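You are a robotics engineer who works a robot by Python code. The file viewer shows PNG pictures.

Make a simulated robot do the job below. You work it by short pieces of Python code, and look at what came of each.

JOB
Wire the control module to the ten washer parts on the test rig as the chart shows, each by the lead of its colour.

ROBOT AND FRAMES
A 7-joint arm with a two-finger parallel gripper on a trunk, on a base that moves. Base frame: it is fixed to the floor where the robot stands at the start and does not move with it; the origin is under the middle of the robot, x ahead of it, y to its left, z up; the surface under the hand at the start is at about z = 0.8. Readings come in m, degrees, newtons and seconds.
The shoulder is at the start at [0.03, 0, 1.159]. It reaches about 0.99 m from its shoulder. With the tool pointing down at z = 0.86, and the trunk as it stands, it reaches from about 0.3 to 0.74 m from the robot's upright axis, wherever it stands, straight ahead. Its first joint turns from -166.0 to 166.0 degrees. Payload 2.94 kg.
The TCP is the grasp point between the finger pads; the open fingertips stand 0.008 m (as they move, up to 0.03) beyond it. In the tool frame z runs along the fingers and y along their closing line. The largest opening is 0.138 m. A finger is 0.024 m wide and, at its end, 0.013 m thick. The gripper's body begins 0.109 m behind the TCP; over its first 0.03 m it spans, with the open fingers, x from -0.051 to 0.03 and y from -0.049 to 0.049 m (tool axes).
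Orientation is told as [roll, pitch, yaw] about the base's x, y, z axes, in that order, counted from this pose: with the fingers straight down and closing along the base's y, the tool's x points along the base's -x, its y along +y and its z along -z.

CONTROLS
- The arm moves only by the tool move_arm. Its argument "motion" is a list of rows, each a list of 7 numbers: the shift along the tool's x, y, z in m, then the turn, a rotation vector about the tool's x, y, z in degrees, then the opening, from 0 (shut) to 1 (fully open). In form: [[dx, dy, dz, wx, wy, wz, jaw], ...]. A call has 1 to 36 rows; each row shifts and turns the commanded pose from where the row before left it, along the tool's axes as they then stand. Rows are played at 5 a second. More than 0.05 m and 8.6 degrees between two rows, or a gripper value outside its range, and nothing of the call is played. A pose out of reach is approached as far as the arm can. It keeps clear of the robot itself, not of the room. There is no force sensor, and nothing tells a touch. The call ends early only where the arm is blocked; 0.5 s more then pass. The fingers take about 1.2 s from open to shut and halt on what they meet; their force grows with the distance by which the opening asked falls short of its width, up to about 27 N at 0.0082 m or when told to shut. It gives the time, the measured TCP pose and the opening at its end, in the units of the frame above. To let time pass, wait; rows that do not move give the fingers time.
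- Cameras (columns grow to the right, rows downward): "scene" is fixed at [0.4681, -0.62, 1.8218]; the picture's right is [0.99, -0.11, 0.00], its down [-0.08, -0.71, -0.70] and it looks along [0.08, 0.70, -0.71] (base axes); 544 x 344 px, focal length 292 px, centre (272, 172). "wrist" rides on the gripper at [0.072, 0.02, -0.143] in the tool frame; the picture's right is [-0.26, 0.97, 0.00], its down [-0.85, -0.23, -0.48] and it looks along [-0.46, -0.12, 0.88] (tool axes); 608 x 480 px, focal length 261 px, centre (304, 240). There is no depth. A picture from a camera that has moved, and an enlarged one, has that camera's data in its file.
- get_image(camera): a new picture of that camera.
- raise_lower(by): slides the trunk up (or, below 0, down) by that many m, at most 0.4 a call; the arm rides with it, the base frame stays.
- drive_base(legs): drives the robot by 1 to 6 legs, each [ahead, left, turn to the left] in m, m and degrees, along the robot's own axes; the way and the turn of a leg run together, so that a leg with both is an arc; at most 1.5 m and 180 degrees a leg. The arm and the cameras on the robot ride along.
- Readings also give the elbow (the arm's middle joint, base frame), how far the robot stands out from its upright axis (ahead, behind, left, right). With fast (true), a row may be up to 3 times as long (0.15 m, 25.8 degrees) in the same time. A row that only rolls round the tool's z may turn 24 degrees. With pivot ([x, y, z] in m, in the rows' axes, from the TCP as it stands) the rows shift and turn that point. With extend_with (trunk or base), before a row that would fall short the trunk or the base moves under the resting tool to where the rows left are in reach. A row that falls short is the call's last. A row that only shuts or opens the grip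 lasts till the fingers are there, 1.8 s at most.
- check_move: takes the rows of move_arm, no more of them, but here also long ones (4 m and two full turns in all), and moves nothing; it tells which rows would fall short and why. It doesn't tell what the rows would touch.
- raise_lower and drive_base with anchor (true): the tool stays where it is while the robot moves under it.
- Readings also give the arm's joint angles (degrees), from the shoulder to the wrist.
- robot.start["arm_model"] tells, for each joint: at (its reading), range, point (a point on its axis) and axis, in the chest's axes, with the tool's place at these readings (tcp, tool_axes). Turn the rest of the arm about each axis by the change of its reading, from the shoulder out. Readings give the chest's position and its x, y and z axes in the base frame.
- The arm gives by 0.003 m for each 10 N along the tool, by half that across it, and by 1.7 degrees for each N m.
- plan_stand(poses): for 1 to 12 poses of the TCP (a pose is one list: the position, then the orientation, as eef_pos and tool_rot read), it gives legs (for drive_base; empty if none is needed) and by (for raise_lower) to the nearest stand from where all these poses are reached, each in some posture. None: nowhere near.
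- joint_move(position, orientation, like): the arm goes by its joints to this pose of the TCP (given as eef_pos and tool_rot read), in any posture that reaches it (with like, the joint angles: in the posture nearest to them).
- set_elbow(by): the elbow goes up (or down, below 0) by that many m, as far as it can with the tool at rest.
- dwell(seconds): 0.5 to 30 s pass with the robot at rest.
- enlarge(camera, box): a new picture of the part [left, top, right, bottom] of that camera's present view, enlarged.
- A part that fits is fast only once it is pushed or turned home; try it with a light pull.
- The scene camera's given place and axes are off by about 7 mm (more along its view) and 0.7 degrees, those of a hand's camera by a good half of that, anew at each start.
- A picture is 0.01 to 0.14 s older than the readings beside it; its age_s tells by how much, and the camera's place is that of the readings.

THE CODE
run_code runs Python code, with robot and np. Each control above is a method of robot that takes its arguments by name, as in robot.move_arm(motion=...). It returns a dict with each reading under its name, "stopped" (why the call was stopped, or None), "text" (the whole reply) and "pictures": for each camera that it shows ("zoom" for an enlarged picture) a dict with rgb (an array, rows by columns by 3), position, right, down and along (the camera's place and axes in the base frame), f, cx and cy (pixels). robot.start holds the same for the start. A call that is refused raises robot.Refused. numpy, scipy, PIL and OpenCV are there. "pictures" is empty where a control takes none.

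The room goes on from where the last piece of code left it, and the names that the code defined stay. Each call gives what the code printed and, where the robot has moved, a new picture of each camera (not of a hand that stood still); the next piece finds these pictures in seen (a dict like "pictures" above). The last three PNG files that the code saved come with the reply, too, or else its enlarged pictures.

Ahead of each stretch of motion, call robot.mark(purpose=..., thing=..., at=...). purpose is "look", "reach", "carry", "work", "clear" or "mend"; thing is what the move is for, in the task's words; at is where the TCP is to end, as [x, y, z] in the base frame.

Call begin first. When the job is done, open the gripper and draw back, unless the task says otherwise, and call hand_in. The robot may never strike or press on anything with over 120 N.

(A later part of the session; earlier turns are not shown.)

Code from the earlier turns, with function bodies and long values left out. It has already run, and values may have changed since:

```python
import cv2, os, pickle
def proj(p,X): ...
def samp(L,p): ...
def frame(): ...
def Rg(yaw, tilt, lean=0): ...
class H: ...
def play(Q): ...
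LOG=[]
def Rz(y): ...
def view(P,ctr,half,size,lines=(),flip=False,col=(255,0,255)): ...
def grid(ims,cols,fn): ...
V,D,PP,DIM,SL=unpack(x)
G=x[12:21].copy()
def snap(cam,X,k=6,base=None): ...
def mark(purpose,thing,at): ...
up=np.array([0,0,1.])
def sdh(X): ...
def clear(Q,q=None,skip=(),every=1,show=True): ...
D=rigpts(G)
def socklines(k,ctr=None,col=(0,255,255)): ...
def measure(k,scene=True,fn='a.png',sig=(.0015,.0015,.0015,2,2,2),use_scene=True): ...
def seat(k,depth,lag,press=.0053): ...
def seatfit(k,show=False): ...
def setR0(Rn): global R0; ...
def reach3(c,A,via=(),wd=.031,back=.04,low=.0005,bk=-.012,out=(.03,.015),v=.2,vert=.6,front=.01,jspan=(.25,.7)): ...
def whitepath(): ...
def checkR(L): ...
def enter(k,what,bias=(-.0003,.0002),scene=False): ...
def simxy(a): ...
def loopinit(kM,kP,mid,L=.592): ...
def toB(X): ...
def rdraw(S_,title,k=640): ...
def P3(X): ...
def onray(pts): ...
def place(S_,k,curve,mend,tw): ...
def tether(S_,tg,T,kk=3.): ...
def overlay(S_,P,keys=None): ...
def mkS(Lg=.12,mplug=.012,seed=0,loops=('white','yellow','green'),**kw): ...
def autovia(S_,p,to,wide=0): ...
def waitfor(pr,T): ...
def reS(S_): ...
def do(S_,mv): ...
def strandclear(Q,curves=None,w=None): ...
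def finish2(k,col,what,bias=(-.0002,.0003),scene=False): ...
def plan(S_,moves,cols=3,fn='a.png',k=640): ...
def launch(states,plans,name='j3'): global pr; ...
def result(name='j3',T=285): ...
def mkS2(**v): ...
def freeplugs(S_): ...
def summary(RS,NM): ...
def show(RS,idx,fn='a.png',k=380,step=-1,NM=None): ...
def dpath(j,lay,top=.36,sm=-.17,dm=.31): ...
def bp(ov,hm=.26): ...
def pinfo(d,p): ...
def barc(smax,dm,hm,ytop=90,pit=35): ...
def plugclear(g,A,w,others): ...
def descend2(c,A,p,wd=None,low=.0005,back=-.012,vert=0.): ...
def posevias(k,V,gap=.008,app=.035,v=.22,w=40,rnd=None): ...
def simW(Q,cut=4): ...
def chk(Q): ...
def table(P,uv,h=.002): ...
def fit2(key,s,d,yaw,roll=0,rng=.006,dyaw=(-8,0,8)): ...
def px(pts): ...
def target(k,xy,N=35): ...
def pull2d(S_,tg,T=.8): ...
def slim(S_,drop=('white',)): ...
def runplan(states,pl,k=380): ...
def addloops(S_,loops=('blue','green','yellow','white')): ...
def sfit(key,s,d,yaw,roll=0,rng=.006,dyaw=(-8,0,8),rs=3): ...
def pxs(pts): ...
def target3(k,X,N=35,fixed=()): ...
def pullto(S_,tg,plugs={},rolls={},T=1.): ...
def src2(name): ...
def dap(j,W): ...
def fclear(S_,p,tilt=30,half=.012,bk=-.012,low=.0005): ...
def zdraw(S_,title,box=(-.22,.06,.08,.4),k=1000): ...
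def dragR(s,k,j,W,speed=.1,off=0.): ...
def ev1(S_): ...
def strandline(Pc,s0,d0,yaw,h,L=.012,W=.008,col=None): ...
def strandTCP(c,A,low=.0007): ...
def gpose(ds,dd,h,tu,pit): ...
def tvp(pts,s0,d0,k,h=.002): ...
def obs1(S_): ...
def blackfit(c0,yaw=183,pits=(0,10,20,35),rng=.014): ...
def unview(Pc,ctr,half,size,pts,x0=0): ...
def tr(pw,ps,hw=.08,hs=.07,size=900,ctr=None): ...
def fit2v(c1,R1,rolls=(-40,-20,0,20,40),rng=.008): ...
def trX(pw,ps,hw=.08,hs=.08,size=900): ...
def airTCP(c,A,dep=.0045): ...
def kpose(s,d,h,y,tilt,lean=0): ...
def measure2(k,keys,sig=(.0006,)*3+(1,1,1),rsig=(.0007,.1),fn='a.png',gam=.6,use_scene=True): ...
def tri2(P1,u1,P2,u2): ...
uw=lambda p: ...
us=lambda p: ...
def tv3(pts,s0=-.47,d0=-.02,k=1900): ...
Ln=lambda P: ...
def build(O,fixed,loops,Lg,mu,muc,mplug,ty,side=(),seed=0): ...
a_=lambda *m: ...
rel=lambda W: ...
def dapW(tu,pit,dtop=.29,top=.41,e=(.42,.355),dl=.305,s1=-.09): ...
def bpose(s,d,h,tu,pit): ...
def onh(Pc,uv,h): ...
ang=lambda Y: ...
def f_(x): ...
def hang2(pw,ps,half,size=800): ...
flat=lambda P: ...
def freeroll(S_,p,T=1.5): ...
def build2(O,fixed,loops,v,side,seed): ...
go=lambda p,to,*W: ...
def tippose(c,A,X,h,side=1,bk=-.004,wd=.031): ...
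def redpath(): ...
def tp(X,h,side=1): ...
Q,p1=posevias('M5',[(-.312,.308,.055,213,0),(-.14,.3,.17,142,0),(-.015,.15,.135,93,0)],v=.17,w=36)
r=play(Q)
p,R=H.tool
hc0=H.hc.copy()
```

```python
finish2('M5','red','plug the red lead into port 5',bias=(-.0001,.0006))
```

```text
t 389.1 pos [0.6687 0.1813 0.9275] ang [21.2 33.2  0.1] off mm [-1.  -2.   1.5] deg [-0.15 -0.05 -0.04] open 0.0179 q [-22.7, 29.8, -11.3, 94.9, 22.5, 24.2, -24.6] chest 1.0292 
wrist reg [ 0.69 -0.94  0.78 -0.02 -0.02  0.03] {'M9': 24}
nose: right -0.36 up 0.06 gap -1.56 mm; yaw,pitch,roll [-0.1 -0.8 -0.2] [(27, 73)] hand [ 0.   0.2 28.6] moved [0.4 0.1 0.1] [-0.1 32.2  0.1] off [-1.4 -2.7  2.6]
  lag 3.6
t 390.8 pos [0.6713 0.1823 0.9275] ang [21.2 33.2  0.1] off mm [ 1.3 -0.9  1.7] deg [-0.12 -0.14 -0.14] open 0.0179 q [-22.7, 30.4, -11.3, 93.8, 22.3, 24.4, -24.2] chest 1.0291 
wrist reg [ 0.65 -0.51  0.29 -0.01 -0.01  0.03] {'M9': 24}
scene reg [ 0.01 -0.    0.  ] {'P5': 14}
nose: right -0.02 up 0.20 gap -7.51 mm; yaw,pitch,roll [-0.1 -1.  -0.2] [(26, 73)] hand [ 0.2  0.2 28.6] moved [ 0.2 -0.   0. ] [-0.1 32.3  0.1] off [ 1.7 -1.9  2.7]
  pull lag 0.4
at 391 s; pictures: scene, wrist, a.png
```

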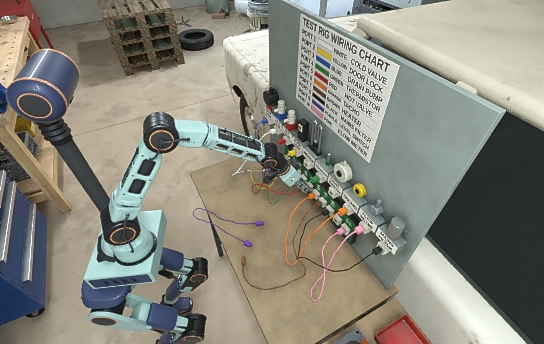

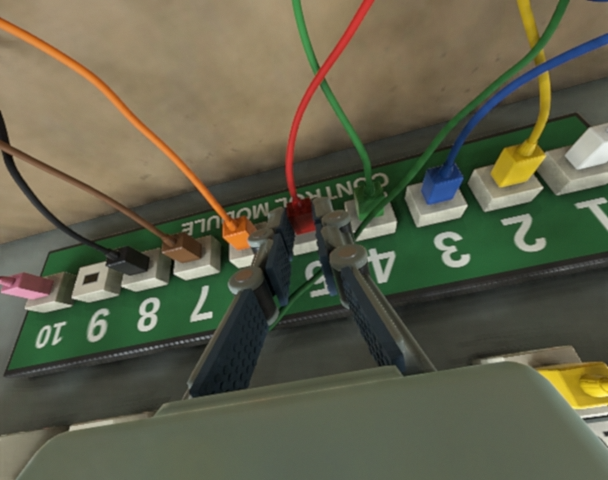

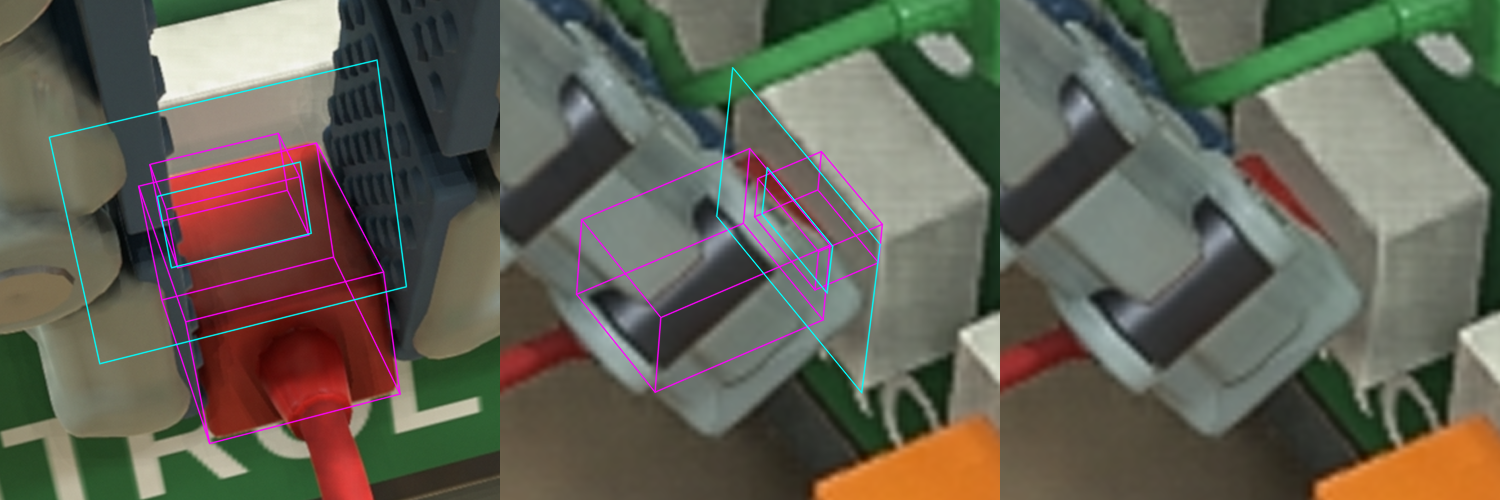

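```python
n,t=frame()
for l in LOG:
    X=l[0]+Rg(*l[1])@np.array([0,0,.03]);u=sdh(X[None])[0]
    if u[1]<.05 and u[2]>.08: print(round(l[4],1),(u*1e3).round(1),'tilt %.0f'%l[1][1],'off n %.1f t %.1f z %.1f'%(l[2]@n*1e3,l[2]@t*1e3,l[2][2]*1e3))
Sz=snap('scene',D['M5']);Wz=snap('wrist',D['M5'],k=4)
gam=lambda im:(255*(im/255.)**.7).astype(np.uint8)
grid([gam(view(Sz,D['M5']-.008*n,.022,700)),gam(view(Wz,D['M5']-.008*n,.035,700,flip=True))],2,'a.png')
```

```text
24.1 [-72.5  38.3 107.3] tilt 31 off n -0.6 t 0.2 z 0.4
24.9 [-72.7  25.4 106. ] tilt 29 off n -0.7 t 1.0 z 0.5
26.0 [-72.7  18.6 104.9] tilt 29 off n -1.8 t 1.6 z 0.5
26.7 [-72.7  16.1 104.9] tilt 29 off n -3.4 t 0.1 z -0.2
28.0 [-72.7   9.1 104.9] tilt 29 off n -4.5 t 0.1 z 0.2
28.7 [-72.7   7.1 104.9] tilt 29 off n -4.9 t -0.3 z -0.3
29.5 [-72.7  13.6 104.9] tilt 29 off n 1.2 t -0.4 z -0.7
30.2 [-72.7  12.6 104.9] tilt 29 off n 0.0 t 0.0 z -0.5
40.1 [ 41.   39.7 222.6] tilt 25 off n -0.8 t 1.3 z -0.6
41.7 [ 40.3  25.3 223.4] tilt 25 off n -1.9 t 0.7 z -0.5
43.0 [ 40.3  22.8 223.4] tilt 25 off n -0.5 t 0.5 z 0.6
44.0 [ 40.3  22.  223.4] tilt 25 off n 0.3 t 0.8 z 0.6
54.3 [-120.5   30.4  103.7] tilt 30 off n 0.1 t -0.9 z -1.0
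56.2 [-121.5   16.4  103.3] tilt 30 off n -2.5 t 1.2 z -0.4
57.7 [-121.5   13.9  103.3] tilt 30 off n 1.3 t 2.0 z 1.1
58.5 [-121.5   13.1  103.3] tilt 30 off n 0.2 t 2.1 z 1.1
70.3 [-217.    30.2  103.7] tilt 31 off n -0.2 t 0.1 z -0.4
72.0 [-217.2   15.7  104.2] tilt 30 off n -2.8 t 0.3 z 0.2
73.7 [-217.2   13.1  104.2] tilt 30 off n 1.8 t -0.1 z -1.0
75.0 [-217.2   12.3  104.2] tilt 30 off n -0.1 t -0.1 z 0.4
100.4 [-168.7   29.5  104.1] tilt 30 off n 2.3 t 0.1 z 0.1
101.8 [-169.    17.9  105. ] tilt 30 off n -1.5 t 1.7 z 0.0
102.6 [-169.7   15.9  105. ] tilt 30 off n -1.9 t 0.5 z 0.3
104.1 [-169.7   14.8  105. ] tilt 30 off n 0.9 t -0.2 z -0.1
105.5 [-169.7   14.6  105.2] tilt 30 off n 0.8 t -0.1 z -0.2
106.3 [-169.7   13.8  105.2] tilt 30 off n 2.7 t 0.5 z -0.1
119.4 [-126.9   39.3  222.8] tilt 24 off n 0.4 t -0.5 z 0.7
121.6 [-127.2   26.2  223.5] tilt 24 off n -2.3 t -0.3 z -0.6
123.8 [-127.2   23.6  223.5] tilt 24 off n 1.9 t -0.9 z -0.6
125.3 [-127.2   22.8  223.5] tilt 24 off n 0.6 t 2.0 z -0.1
138.7 [214.5  30.1 103.4] tilt 27 off n 0.6 t 0.7 z 0.5
140.2 [214.5  16.3 102.8] tilt 27 off n -3.2 t 0.6 z 1.4
141.9 [214.5  13.5 102.8] tilt 27 off n 1.1 t 0.1 z 1.8
142.7 [214.5  12.7 102.8] tilt 27 off n 0.2 t 0.1 z 1.8
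166.4 [-378.8   38.   223.4] tilt 23 off n 1.4 t 1.1 z -0.7
167.9 [-379.9   25.3  224.6] tilt 23 off n -2.5 t 0.8 z -1.1
169.8 [-379.9   22.7  224.6] tilt 23 off n 3.2 t 0.7 z -1.6
170.5 [-379.9   21.9  224.6] tilt 23 off n -0.7 t 0.3 z 0.3
182.7 [292.6  39.6 223.6] tilt 32 off n 0.2 t -1.0 z 1.7
184.1 [292.9  25.3 223.7] tilt 31 off n -3.9 t -0.4 z 0.3
185.9 [292.9  22.5 223.7] tilt 31 off n 0.4 t -0.7 z 0.7
186.7 [292.9  21.7 223.7] tilt 31 off n -0.4 t -0.7 z 0.6
202.4 [-316.1   47.4  191.8] tilt 0 off n 2.7 t -0.3 z 0.3
203.2 [-316.1   46.6  191.8] tilt 0 off n 1.1 t 0.5 z 0.3
213.8 [ 22.8  30.1 104.9] tilt 35 off n 1.2 t 1.0 z 0.8
215.4 [ 22.7  16.5 104.7] tilt 34 off n -2.5 t -1.1 z 1.4
217.2 [ 22.7  14.  104.7] tilt 34 off n 1.4 t -0.5 z 0.2
217.9 [ 22.7  13.2 104.7] tilt 34 off n 0.4 t -0.4 z 0.2
226.7 [208.5  39.7 223.8] tilt 30 off n 1.2 t -0.5 z 2.3
228.0 [209.1  25.8 222.7] tilt 29 off n -2.8 t -0.5 z 2.1
229.7 [209.1  23.2 222.7] tilt 29 off n 1.3 t 0.2 z 1.0
230.4 [209.1  22.4 222.7] tilt 29 off n -0.0 t -1.5 z -0.1
246.9 [376.7  39.9 225.5] tilt 41 off n -0.5 t 0.4 z -0.7
248.3 [377.5  25.9 226.4] tilt 41 off n -3.7 t 0.1 z 0.6
250.2 [377.5  23.2 226.4] tilt 41 off n 0.7 t 1.7 z 1.5
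250.9 [377.5  22.4 226.4] tilt 41 off n 0.2 t -1.3 z 1.3
262.4 [-210.5   39.6  223.4] tilt 30 off n 2.9 t 0.5 z 0.9
263.6 [-212.    29.4  223.3] tilt 29 off n -1.2 t 0.5 z 1.9
265.2 [-212.    26.8  223.3] tilt 29 off n 2.2 t 1.0 z 2.2
265.4 [-212.    28.1  223.3] tilt 29 off n 3.4 t 1.0 z 2.1
266.2 [-212.    27.3  223.3] tilt 29 off n 2.3 t 0.5 z 0.4
300.1 [118.8  30.1 103.8] tilt 30 off n 1.0 t -1.1 z 0.9
301.7 [118.5  16.4 102.8] tilt 30 off n -1.8 t -0.7 z -0.7
303.4 [118.5  14.  102.8] tilt 30 off n 1.1 t 1.3 z -0.7
304.1 [118.5  13.2 102.8] tilt 30 off n 0.3 t 0.9 z 0.8
351.7 [ 71.2  30.3 104.8] tilt 35 off n -0.0 t 1.0 z 1.2
353.2 [ 70.3  17.7 104.1] tilt 34 off n -2.1 t 1.0 z 2.8
354.9 [ 70.3  15.1 104.1] tilt 34 off n 1.3 t 0.4 z 1.2
355.7 [ 70.3  14.3 104.1] tilt 34 off n 0.4 t 0.6 z 1.2
369.8 [-24.9  31.5 104.3] tilt 36 off n 2.7 t 1.8 z 2.2
387.6 [-25.   28.3 103. ] tilt 34 off n 2.2 t 1.2 z 3.2
389.1 [-26.3  16.1 100.5] tilt 33 off n -1.6 t 1.5 z 1.5
390.8 [-26.3  13.3 100.5] tilt 33 off n 0.9 t 1.3 z 1.7
at 391 s; pictures: a.png
```

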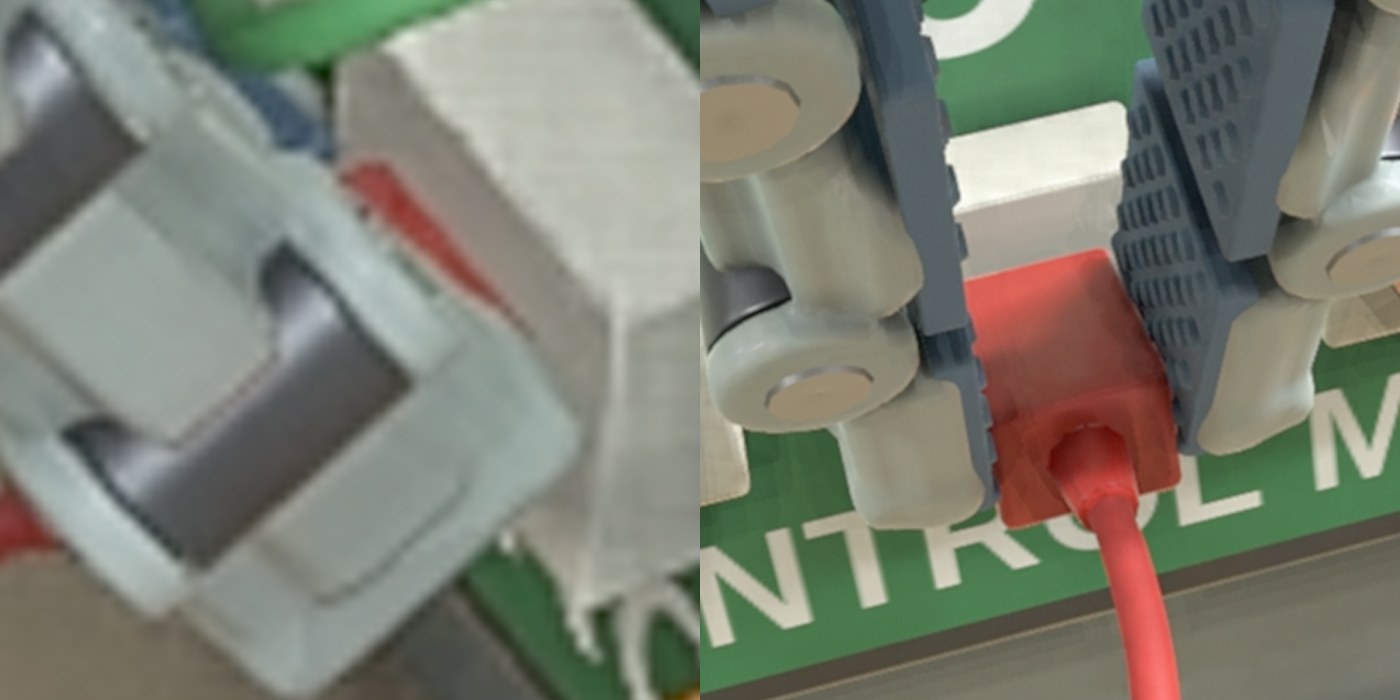

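```python
H.off0=H.tool[0]-H.p
mark('work','press the red lead plug home in port 5',H.p+.002*n)
dep=seat('M5',.0071,-.0004)
print(dep)
```

```text
t 392.1 pos [0.6724 0.1827 0.9275] ang [21.2 33.2  0.1] off mm [ 0.3 -1.3  1.8] deg [-0.3   0.11  0.01] open 0.0179 q [-22.7, 30.6, -11.3, 93.5, 22.1, 24.8, -24.0] chest 1.0291 
wrist reg [ 0.27 -1.29  0.57 -0.01 -0.02  0.01] {'M9': 24}
scene reg [0.01 0.   0.01] {'P5': 14}
nose: right 0.04 up 0.05 gap -7.45 mm; yaw,pitch,roll [-0.1 -0.7 -0.2] [(25, 73)] hand [ 0.3  0.2 28.6] moved [0.1 0.  0. ] [-0.  32.4  0.1] off [ 0.7 -2.4  2.7]
  pull lag 1.2
0.007446736705621263
at 392 s; pictures: scene, wrist, a.png
```

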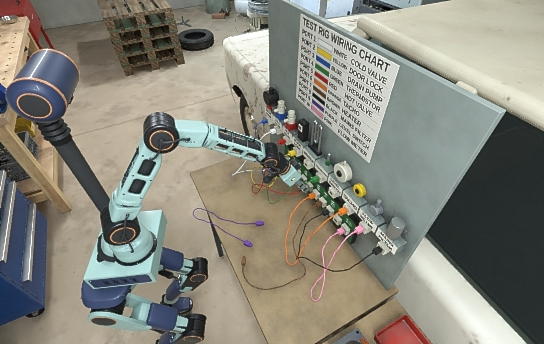

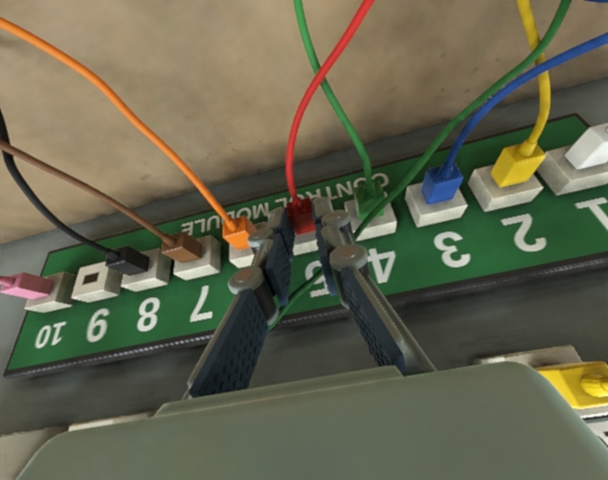

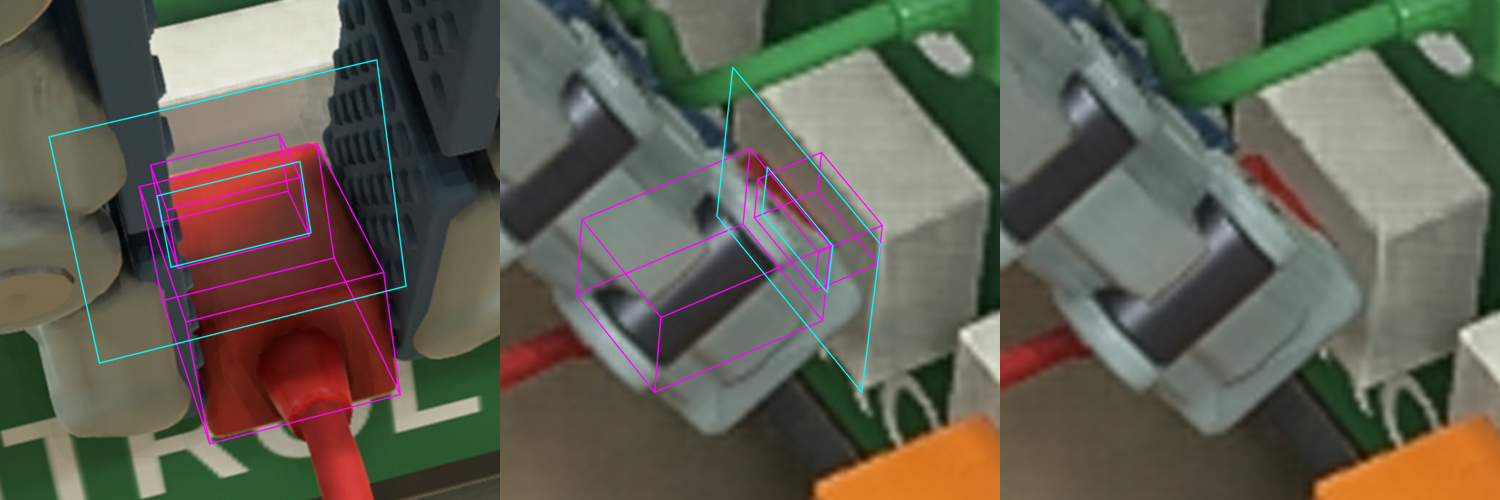

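```python
Rb=Rz(np.degrees(G[0]))
def homec(k,out=0): return D[k]-n*(DIM[0]/2+out)
ims=[]
for k in ('M5','M6'):
    Sz=snap('scene',D[k])
    for o in (0,.0015):
        cH=homec(k,o);h_=DIM[:3]/2
        e1=(cH+Rb@(h_*[1,1,1]),cH+Rb@(h_*[1,-1,1]));e2=(cH+Rb@(h_*[1,1,1]),cH+Rb@(h_*[-1,1,1]))
        ims.append(view(Sz,D[k]-.004*n+.005*up,.017,560,[e1,e2]+socklines(k)[-4:]))
grid(ims,2,'a.png')
```

```text
at 392 s; pictures: a.png
```

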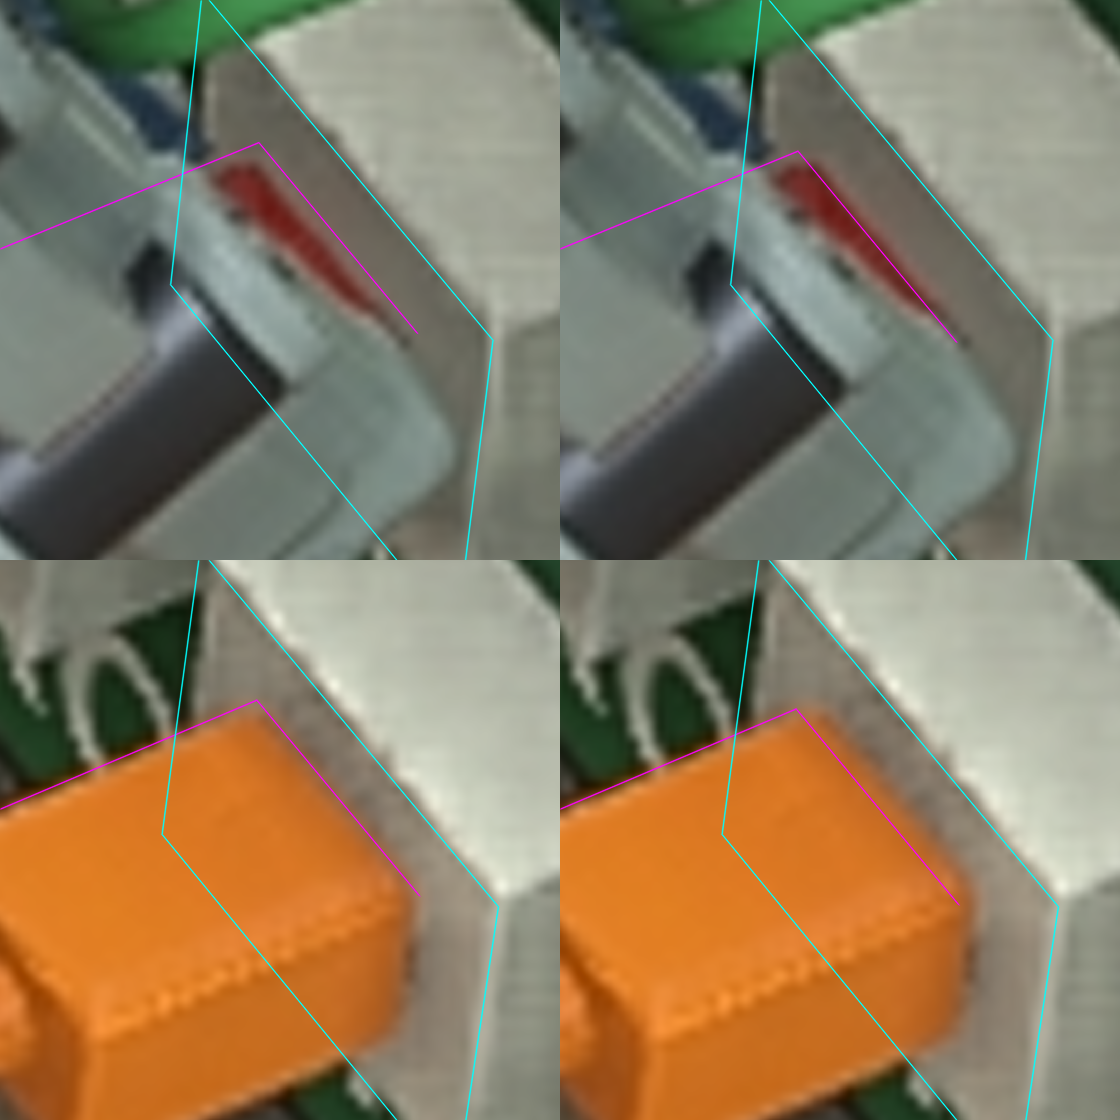

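```python
mark('clear','red lead plug in port 5',H.p-.004*n)
p0=H.p.copy()
play([(p0-.001*n,H.a,.026/.138)]*2+[(p0-.0045*n+.0005*up,H.a,.026/.138)])
ims=[]
Sz=snap('scene',D['M5']);Wz=snap('wrist',D['M5'])
for P_,fl_,hf in ((Sz,False,.019),(Wz,True,.022)):
    for o in (0,.0015):
        cH=homec('M5',o);h_=DIM[:3]/2
        e1=(cH+Rb@(h_*[1,1,1]),cH+Rb@(h_*[1,-1,1]));e2=(cH+Rb@(h_*[1,1,1]),cH+Rb@(h_*[-1,1,1]))
        ims.append(gam(view(P_,D['M5']-.006*n+.004*up,hf,560,[e1,e2]+socklines('M5')[-4:],flip=fl_)))
grid(ims,2,'a.png')
```

```text
t 393.5 pos [0.6682 0.1811 0.928 ] ang [21.2 33.2  0.1] off mm [ 1.9 -2.   3.6] deg [ 0.15 -0.14 -0.18] open 0.0259 q [-21.8, 29.9, -10.4, 94.6, 22.8, 24.1, -24.9] chest 1.0291
at 394 s; pictures: scene, wrist, a.png
```

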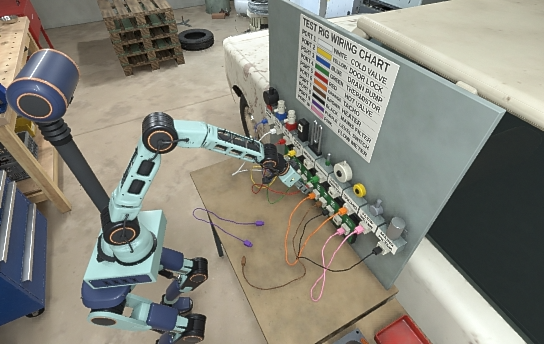

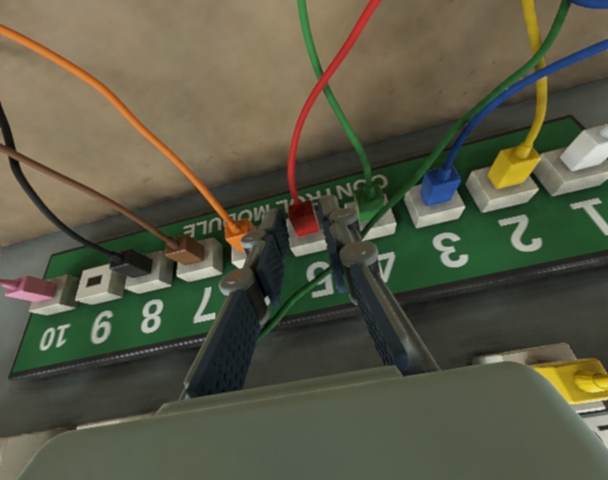

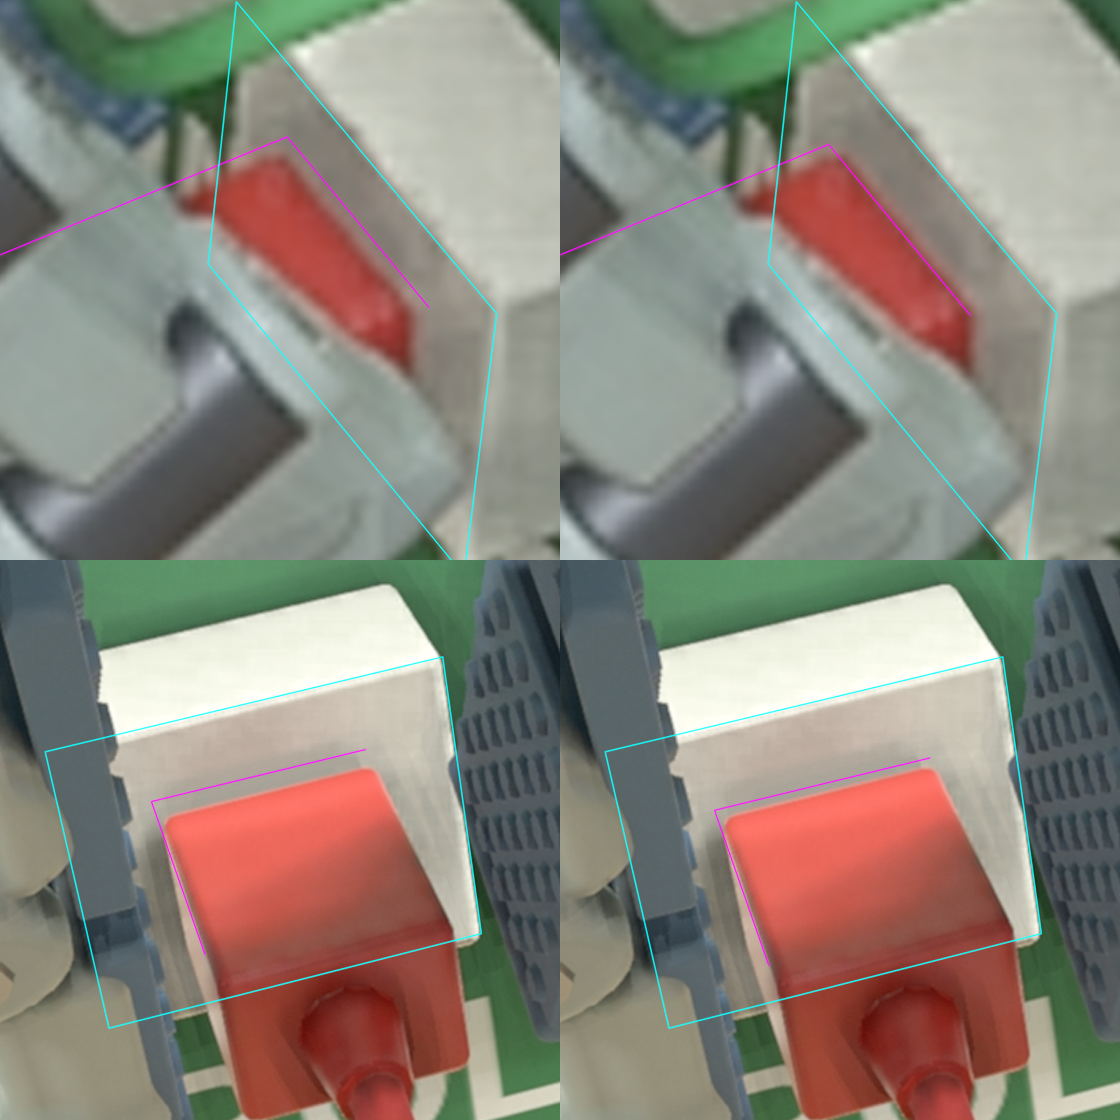

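```python
H.hc=np.array([-.0012,.0002,.032]);H.hR=Rg(0,33,0).T
measure2('M5',['M5','M9'],sig=(.001,.001,.001,.7,.7,.7))
```

```text
wrist reg [ 0.18 -0.19  0.31 -0.02 -0.01  0.01] {'M9': 24}
scene reg [-0.    0.01  0.02] {'P5': 14}
nose: right 0.71 up -1.19 gap -7.18 mm [-0.6 -0.3 -0.1] [(51, 73), (13, 79)] hand [-1.9  0.2 30.8] moved [-0.7  0.  -1.2] [ 0.4 33.   0.3] off [ 1.9 -2.6  1.7]
at 394 s; pictures: a.png
```

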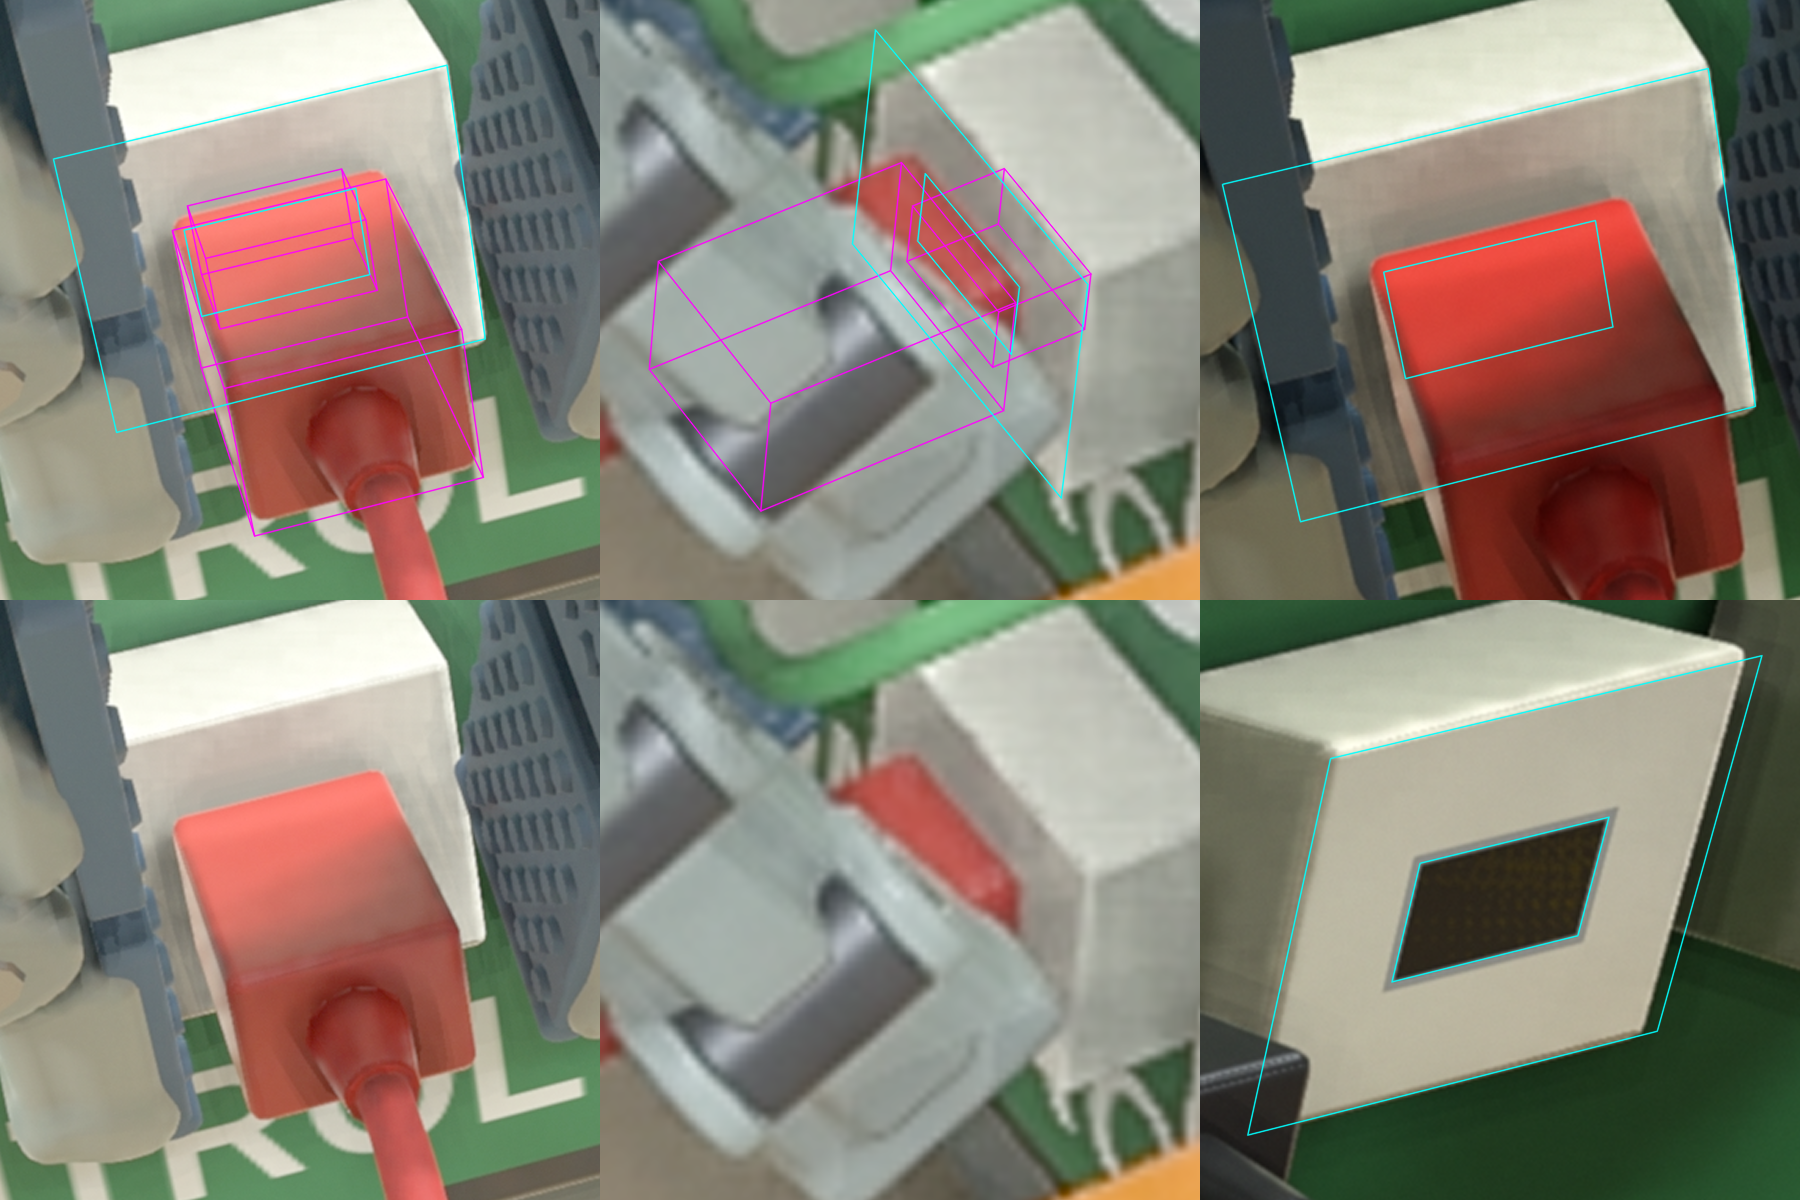

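```python
p,R=H.tool
H.hc=np.array([-.0025,.0002,.0298]);H.hR=Rg(0.1,33,0.1).T
H.off0=p-H.p;print(H.off0)
mark('work','press the red lead plug home in port 5',H.p+.001*n)
p0=H.p.copy();go_=.0015+.0066
play([(p0,H.a,0.)]+[(p0+n*go_*(i+1)/3,H.a,0) for i in range(3)]+[(p0+n*go_,H.a,0)]+[(p0+n*(go_-u),H.a,0) for u in (.004,.0077)])
e,ea=measure('M5',sig=(.0005,.0005,.0005,.8,.8,.8),use_scene=False);print('  pull lag %.1f'%((H.off0-(H.tool[0]-H.p))@n*1e3))
```

```text
[ 0.0019 -0.0026  0.0017]
t 395.5 pos [0.6686 0.1812 0.928 ] ang [21.2 33.2  0.1] off mm [ 1.5 -1.8  3.8] deg [-0.23 -0.08 -0.19] open 0.0179 q [-22.5, 30.0, -11.0, 94.3, 22.1, 24.5, -24.2] chest 1.0291 
wrist reg [ 0.97 -0.05  0.6  -0.02 -0.02  0.04] {'M9': 24}
scene reg [0.01 0.01 0.01] {'P5': 14}
nose: right 0.58 up 0.31 gap -7.15 mm; yaw,pitch,roll [-0.2 -0.1 -0.3] [(15, 73)] hand [-2.4  0.  29.7] moved [ 0.1 -0.2 -0.1] [ 0.  33.   0.2] off [ 1.6 -2.3  2.2]
  pull lag 0.2
at 396 s; pictures: scene, wrist, a.png
```

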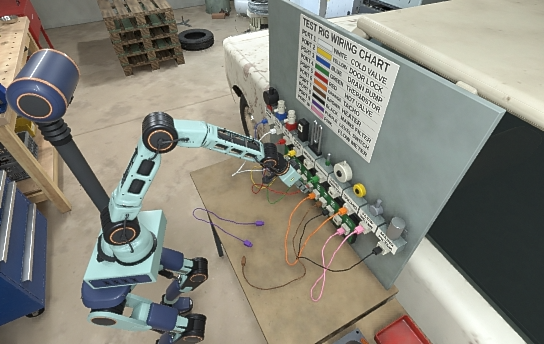

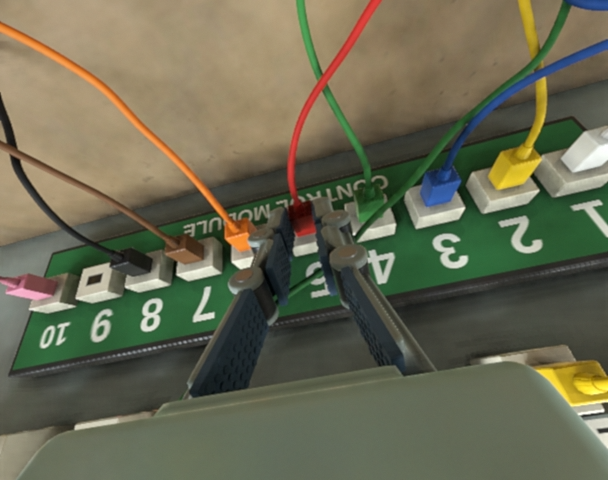

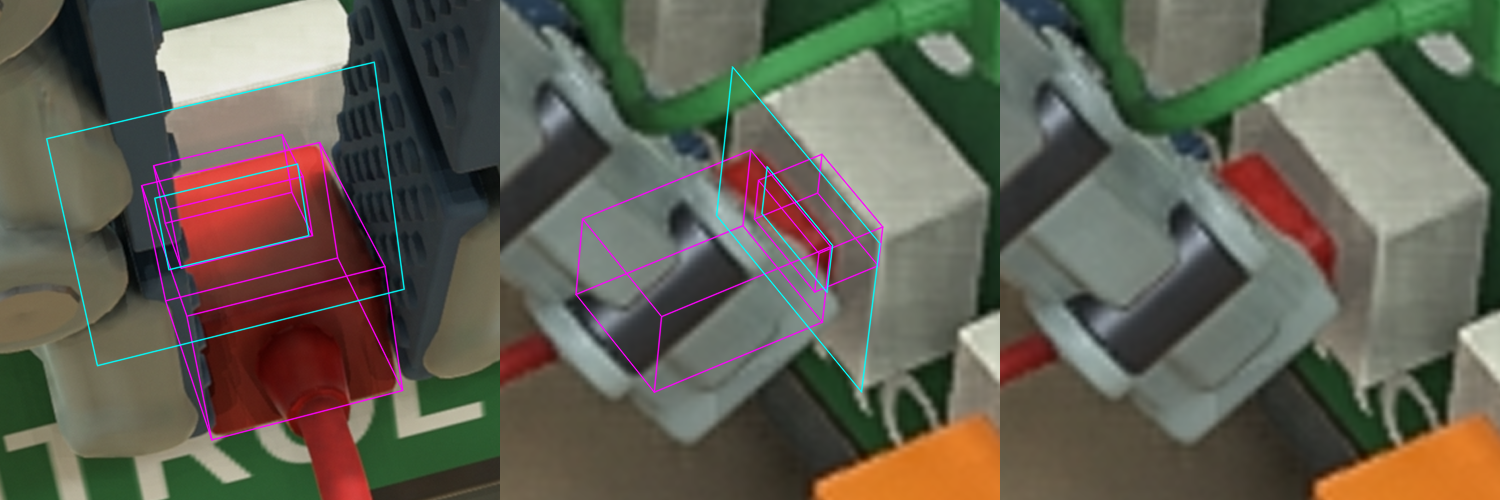

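```python
def faceprof(P,k,ss=np.linspace(-.004,.004,17),hh=np.linspace(.018,.002,321)):
    X=D[k]+ss[None,:,None]*t+hh[:,None,None]*up
    uv=proj(P,X.reshape(-1,3)).reshape(len(hh),len(ss),2)
    L=cv2.cvtColor(P['rgb'],cv2.COLOR_RGB2LAB).astype(np.float32)
    return hh,samp(L,uv).mean(1)
def edges2(P,k,**kw):
    hh,v=faceprof(P,k,**kw)
    from scipy.ndimage import gaussian_filter1d as g1
    gL=g1(v[:,0],5,order=1);gc=np.linalg.norm(g1(v*[.5,1,1],5,axis=0,order=1),axis=1)
    m=(hh>.0105);i=np.argmin(np.where(m,gL,1e9));m2=(hh<hh[i]-.0025);j=np.argmax(np.where(m2,gc,-1))
    cam=P['position']-D[k];el=np.degrees(np.arctan2(cam[2],-cam@n))
    return hh[i]*1e3,hh[j]*1e3,el,v
strips=[]
for cam in ('wrist','scene'):
    for k in ('M2','M3','M4','M5','M6','M7','M8','M10'):
        P_=snap(cam,D[k])
        a_,b_,el,v=edges2(P_,k)
        print(cam,k,'sock %.2f plug %.2f diff %.2f elev %.0f'%(a_,b_,a_-b_,el))
        ss=np.linspace(-.02,.02,200);hh=np.linspace(.022,-.018,200)
        uv=proj(P_,(D[k]+ss[None,:,None]*t+hh[:,None,None]*up).reshape(-1,3)).reshape(200,200,2)
        strips.append(gam(np.clip(samp(P_['rgb'].astype(np.float32),uv),0,255).astype(np.uint8)))
for nm,P_ in (('open wrist',Wz),('open scene',Sz)):
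    a_,b_,el,v=edges2(P_,'M5');print(nm,'sock %.2f plug %.2f diff %.2f elev %.0f'%(a_,b_,a_-b_,el))
grid(strips,8,'a.png')
```

```text
wrist M2 sock 12.45 plug 5.35 diff 7.10 elev 31
wrist M3 sock 12.40 plug 5.65 diff 6.75 elev 31
wrist M4 sock 12.35 plug 7.05 diff 5.30 elev 31
wrist M5 sock 12.30 plug 4.85 diff 7.45 elev 31
wrist M6 sock 12.25 plug 5.60 diff 6.65 elev 31
wrist M7 sock 12.20 plug 5.45 diff 6.75 elev 31
wrist M8 sock 12.15 plug 5.35 diff 6.80 elev 31
wrist M10 sock 12.05 plug 5.35 diff 6.70 elev 31
scene M2 sock 11.05 plug 6.85 diff 4.20 elev 61
scene M3 sock 18.00 plug 13.20 diff 4.80 elev 61
scene M4 sock 14.10 plug 6.35 diff 7.75 elev 61
scene M5 sock 14.00 plug 5.00 diff 9.00 elev 61
scene M6 sock 14.10 plug 6.50 diff 7.60 elev 61
scene M7 sock 14.00 plug 6.55 diff 7.45 elev 61
scene M8 sock 14.05 plug 6.50 diff 7.55 elev 61
scene M10 sock 13.85 plug 6.15 diff 7.70 elev 61
open wrist sock 12.60 plug 5.10 diff 7.50 elev 31
open scene sock 13.95 plug 4.65 diff 9.30 elev 61
at 396 s; pictures: a.png
```

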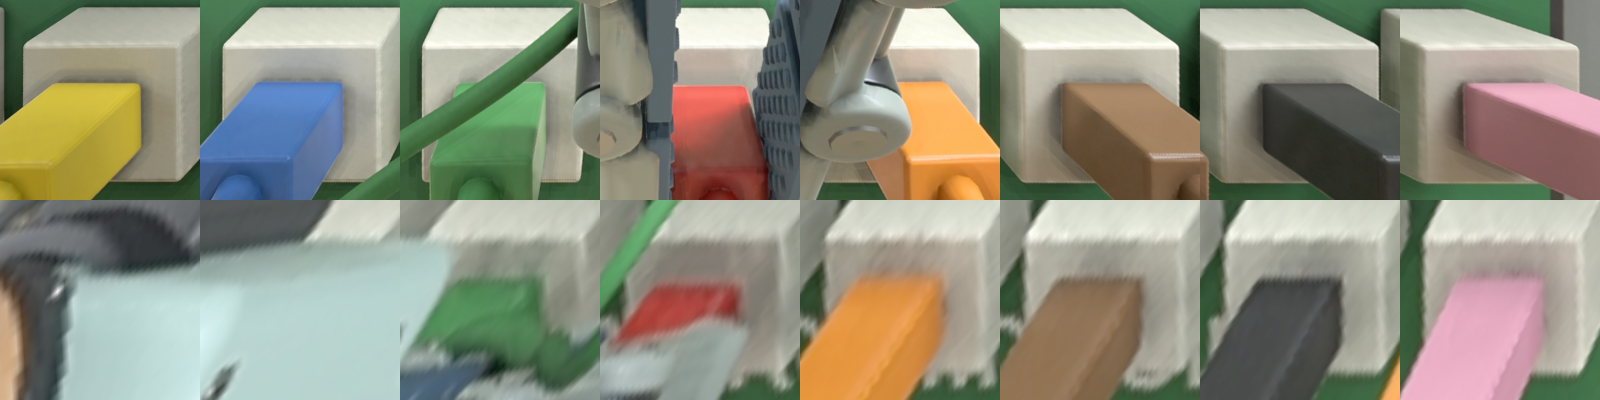

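```python
strips=[]
for k in ('P1','P2','P3','P4','P6','P8','P9','P10'):
    P_=snap('scene',D[k])
    a_,b_,el,v=edges2(P_,k)
    print(k,'sock %.2f plug %.2f diff %.2f elev %.0f'%(a_,b_,a_-b_,el))
    ss=np.linspace(-.02,.02,300);hh=np.linspace(.022,-.018,300)
    uv=proj(P_,(D[k]+ss[None,:,None]*t+hh[:,None,None]*up).reshape(-1,3)).reshape(300,300,2)
    strips.append(gam(np.clip(samp(P_['rgb'].astype(np.float32),uv),0,255).astype(np.uint8)))
grid(strips,4,'a.png')
Z_=snap('wrist',D['M9'],k=6)
im=view(Z_,D['M9'],.012,700,flip=True).astype(np.float32)
grid([np.clip(255*(im/255)**.45,0,255).astype(np.uint8)],1,'b.png')
```

```text
P1 sock 13.85 plug 6.45 diff 7.40 elev 58
P2 sock 13.85 plug 6.25 diff 7.60 elev 58
P3 sock 13.75 plug 6.30 diff 7.45 elev 58
P4 sock 13.85 plug 6.45 diff 7.40 elev 58
P6 sock 13.90 plug 6.45 diff 7.45 elev 58
P8 sock 13.80 plug 6.20 diff 7.60 elev 58
P9 sock 13.75 plug 6.35 diff 7.40 elev 58
P10 sock 13.70 plug 6.25 diff 7.45 elev 58
at 396 s; pictures: a.png, b.png
```

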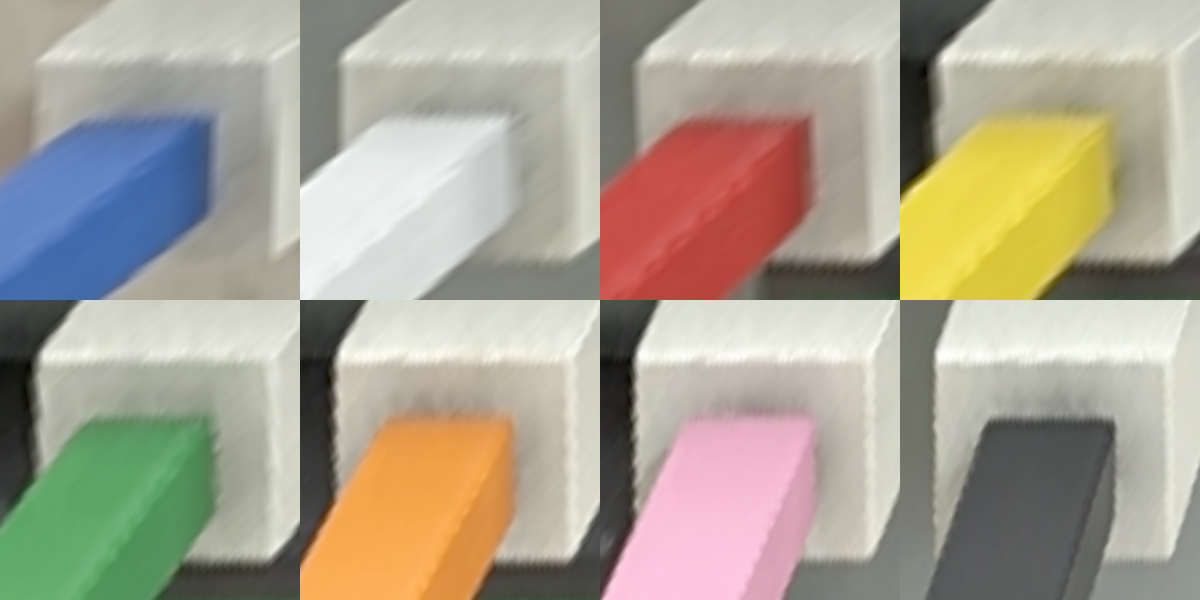

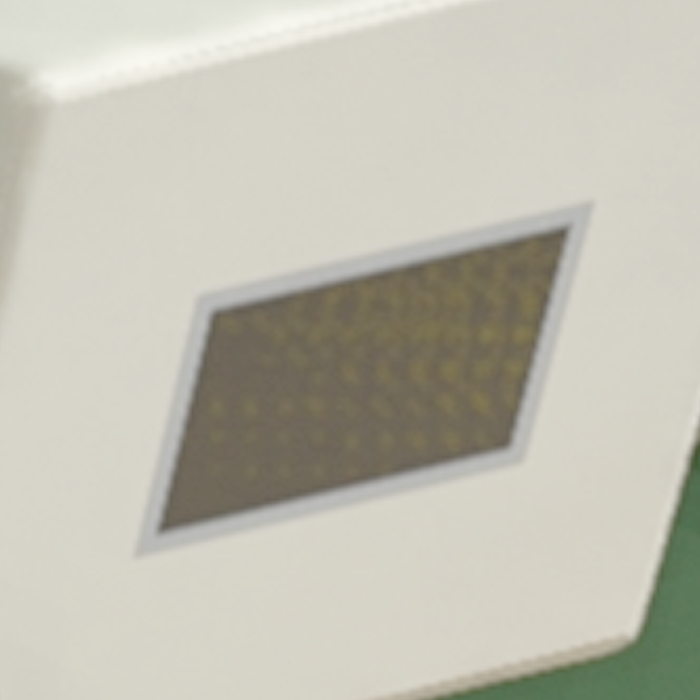

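```python
from scipy.ndimage import gaussian_filter1d as g1
strips=[]
for k in ('M2','M3','M5','M7','M8','M10'):
    P_=snap('wrist',D[k]-.012*n)
    a_,b_,el,v=edges2(P_,k)
    ss=np.linspace(-.013,.013,260);hh=np.linspace(.012,-.014,260)
    uv=proj(P_,(D[k]-DIM[0]*n+ss[None,:,None]*t+hh[:,None,None]*up).reshape(-1,3)).reshape(260,260,2)
    rgb=np.clip(samp(P_['rgb'].astype(np.float32),uv),0,255).astype(np.uint8);strips.append(gam(rgb))
    L=cv2.cvtColor(rgb,cv2.COLOR_RGB2LAB).astype(np.float32);o=[]
    for sl in ((-.0075,-.0055),(.0055,.0075)):
        m=(ss>sl[0])&(ss<sl[1]);gc=np.linalg.norm(g1(L[:,m].mean(1),2,axis=0,order=1),axis=1)
        j=np.argmax(np.where((hh<-.005)&(hh>-.0105),gc,-1));i=np.argmax(np.where((hh>.004)&(hh<.008),gc,-1));o+=[hh[j]*1e3-a_,hh[i]*1e3-a_]
    print(k,'front diff %.2f'%(a_-b_),'rear bottom/top rel. socket edge',np.round(o,2))
grid(strips,6,'a.png')
```

```text
M2 front diff 7.10 rear bottom/top rel. socket edge [-22.94  -8.38 -20.73  -8.38]
M3 front diff 6.75 rear bottom/top rel. socket edge [-18.77  -4.42 -19.98  -7.23]
M5 front diff 7.45 rear bottom/top rel. socket edge [-21.38  -4.42 -21.08  -7.73]
M7 front diff 6.70 rear bottom/top rel. socket edge [-21.88  -6.42 -21.38  -6.12]
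M8 front diff 6.80 rear bottom/top rel. socket edge [-19.52  -6.88 -20.23  -6.37]
M10 front diff 6.70 rear bottom/top rel. socket edge [-19.63  -7.08 -19.52  -5.07]
at 396 s; pictures: a.png
```

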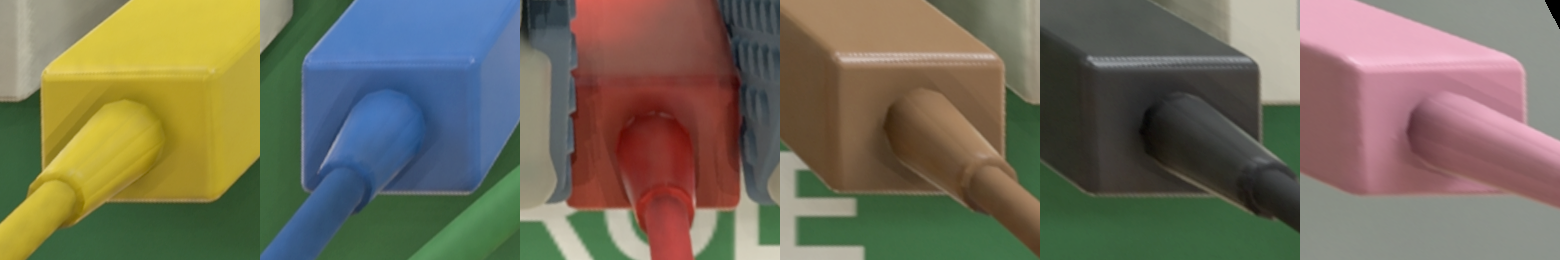

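```python
def rear(P_,k,N=260):
    ss=np.linspace(-.013,.013,N);hh=np.linspace(.013,-.013,N)
    uv=proj(P_,(D[k]-DIM[0]*n+ss[None,:,None]*t+hh[:,None,None]*up).reshape(-1,3)).reshape(N,N,2)
    rgb=gam(np.clip(samp(P_['rgb'].astype(np.float32),uv),0,255).astype(np.uint8)).copy()
    a=lambda u:int(round((u+.013)/.026*(N-1)))
    cv2.rectangle(rgb,(a(-DIM[1]/2),a(-DIM[2]/2)),(a(DIM[1]/2),a(DIM[2]/2)),(0,255,255),1)
    cv2.putText(rgb,k,(4,20),0,.7,(255,255,255),2)
    return rgb
ks_=('P1','P2','P3','P4','P6','P8','P9','P10','M6','M7','M8','M10')
ims=[rear(snap('scene',D[k]-.012*n),k) for k in ks_]
ims+=[rear(Wz,'M5')]+[rear(snap('wrist',D[k]-.012*n),k) for k in ('M5','M1','M2','M3','M7')]
grid(ims,6,'a.png')
for k in ks_: seatfit(k)
```

```text
P1 blue right -0.29 up 0.01 out -0.09 [(55, 59)]
P2 white right 0.25 up 0.05 out 0.26 [(54, 59)]
P3 red right -0.04 up 0.05 out 0.06 [(53, 57)]
P4 yellow right -0.00 up 0.01 out 0.18 [(58, 58)]
P6 green right 0.30 up 0.06 out -0.04 [(56, 60)]
P8 orange right 0.12 up 0.03 out 0.12 [(56, 63)]
P9 pink right 0.23 up 0.03 out 0.13 [(58, 64)]
P10 black right 0.21 up 0.04 out 0.03 [(62, 64)]
M6 orange right 0.10 up 0.00 out 0.03 [(59, 60)]
M7 brown right 0.21 up 0.00 out -0.11 [(60, 61)]
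M8 black right -0.05 up -0.02 out -0.32 [(55, 62)]
M10 pink right 0.23 up -0.01 out 0.09 [(60, 63)]
at 396 s; pictures: a.png
```

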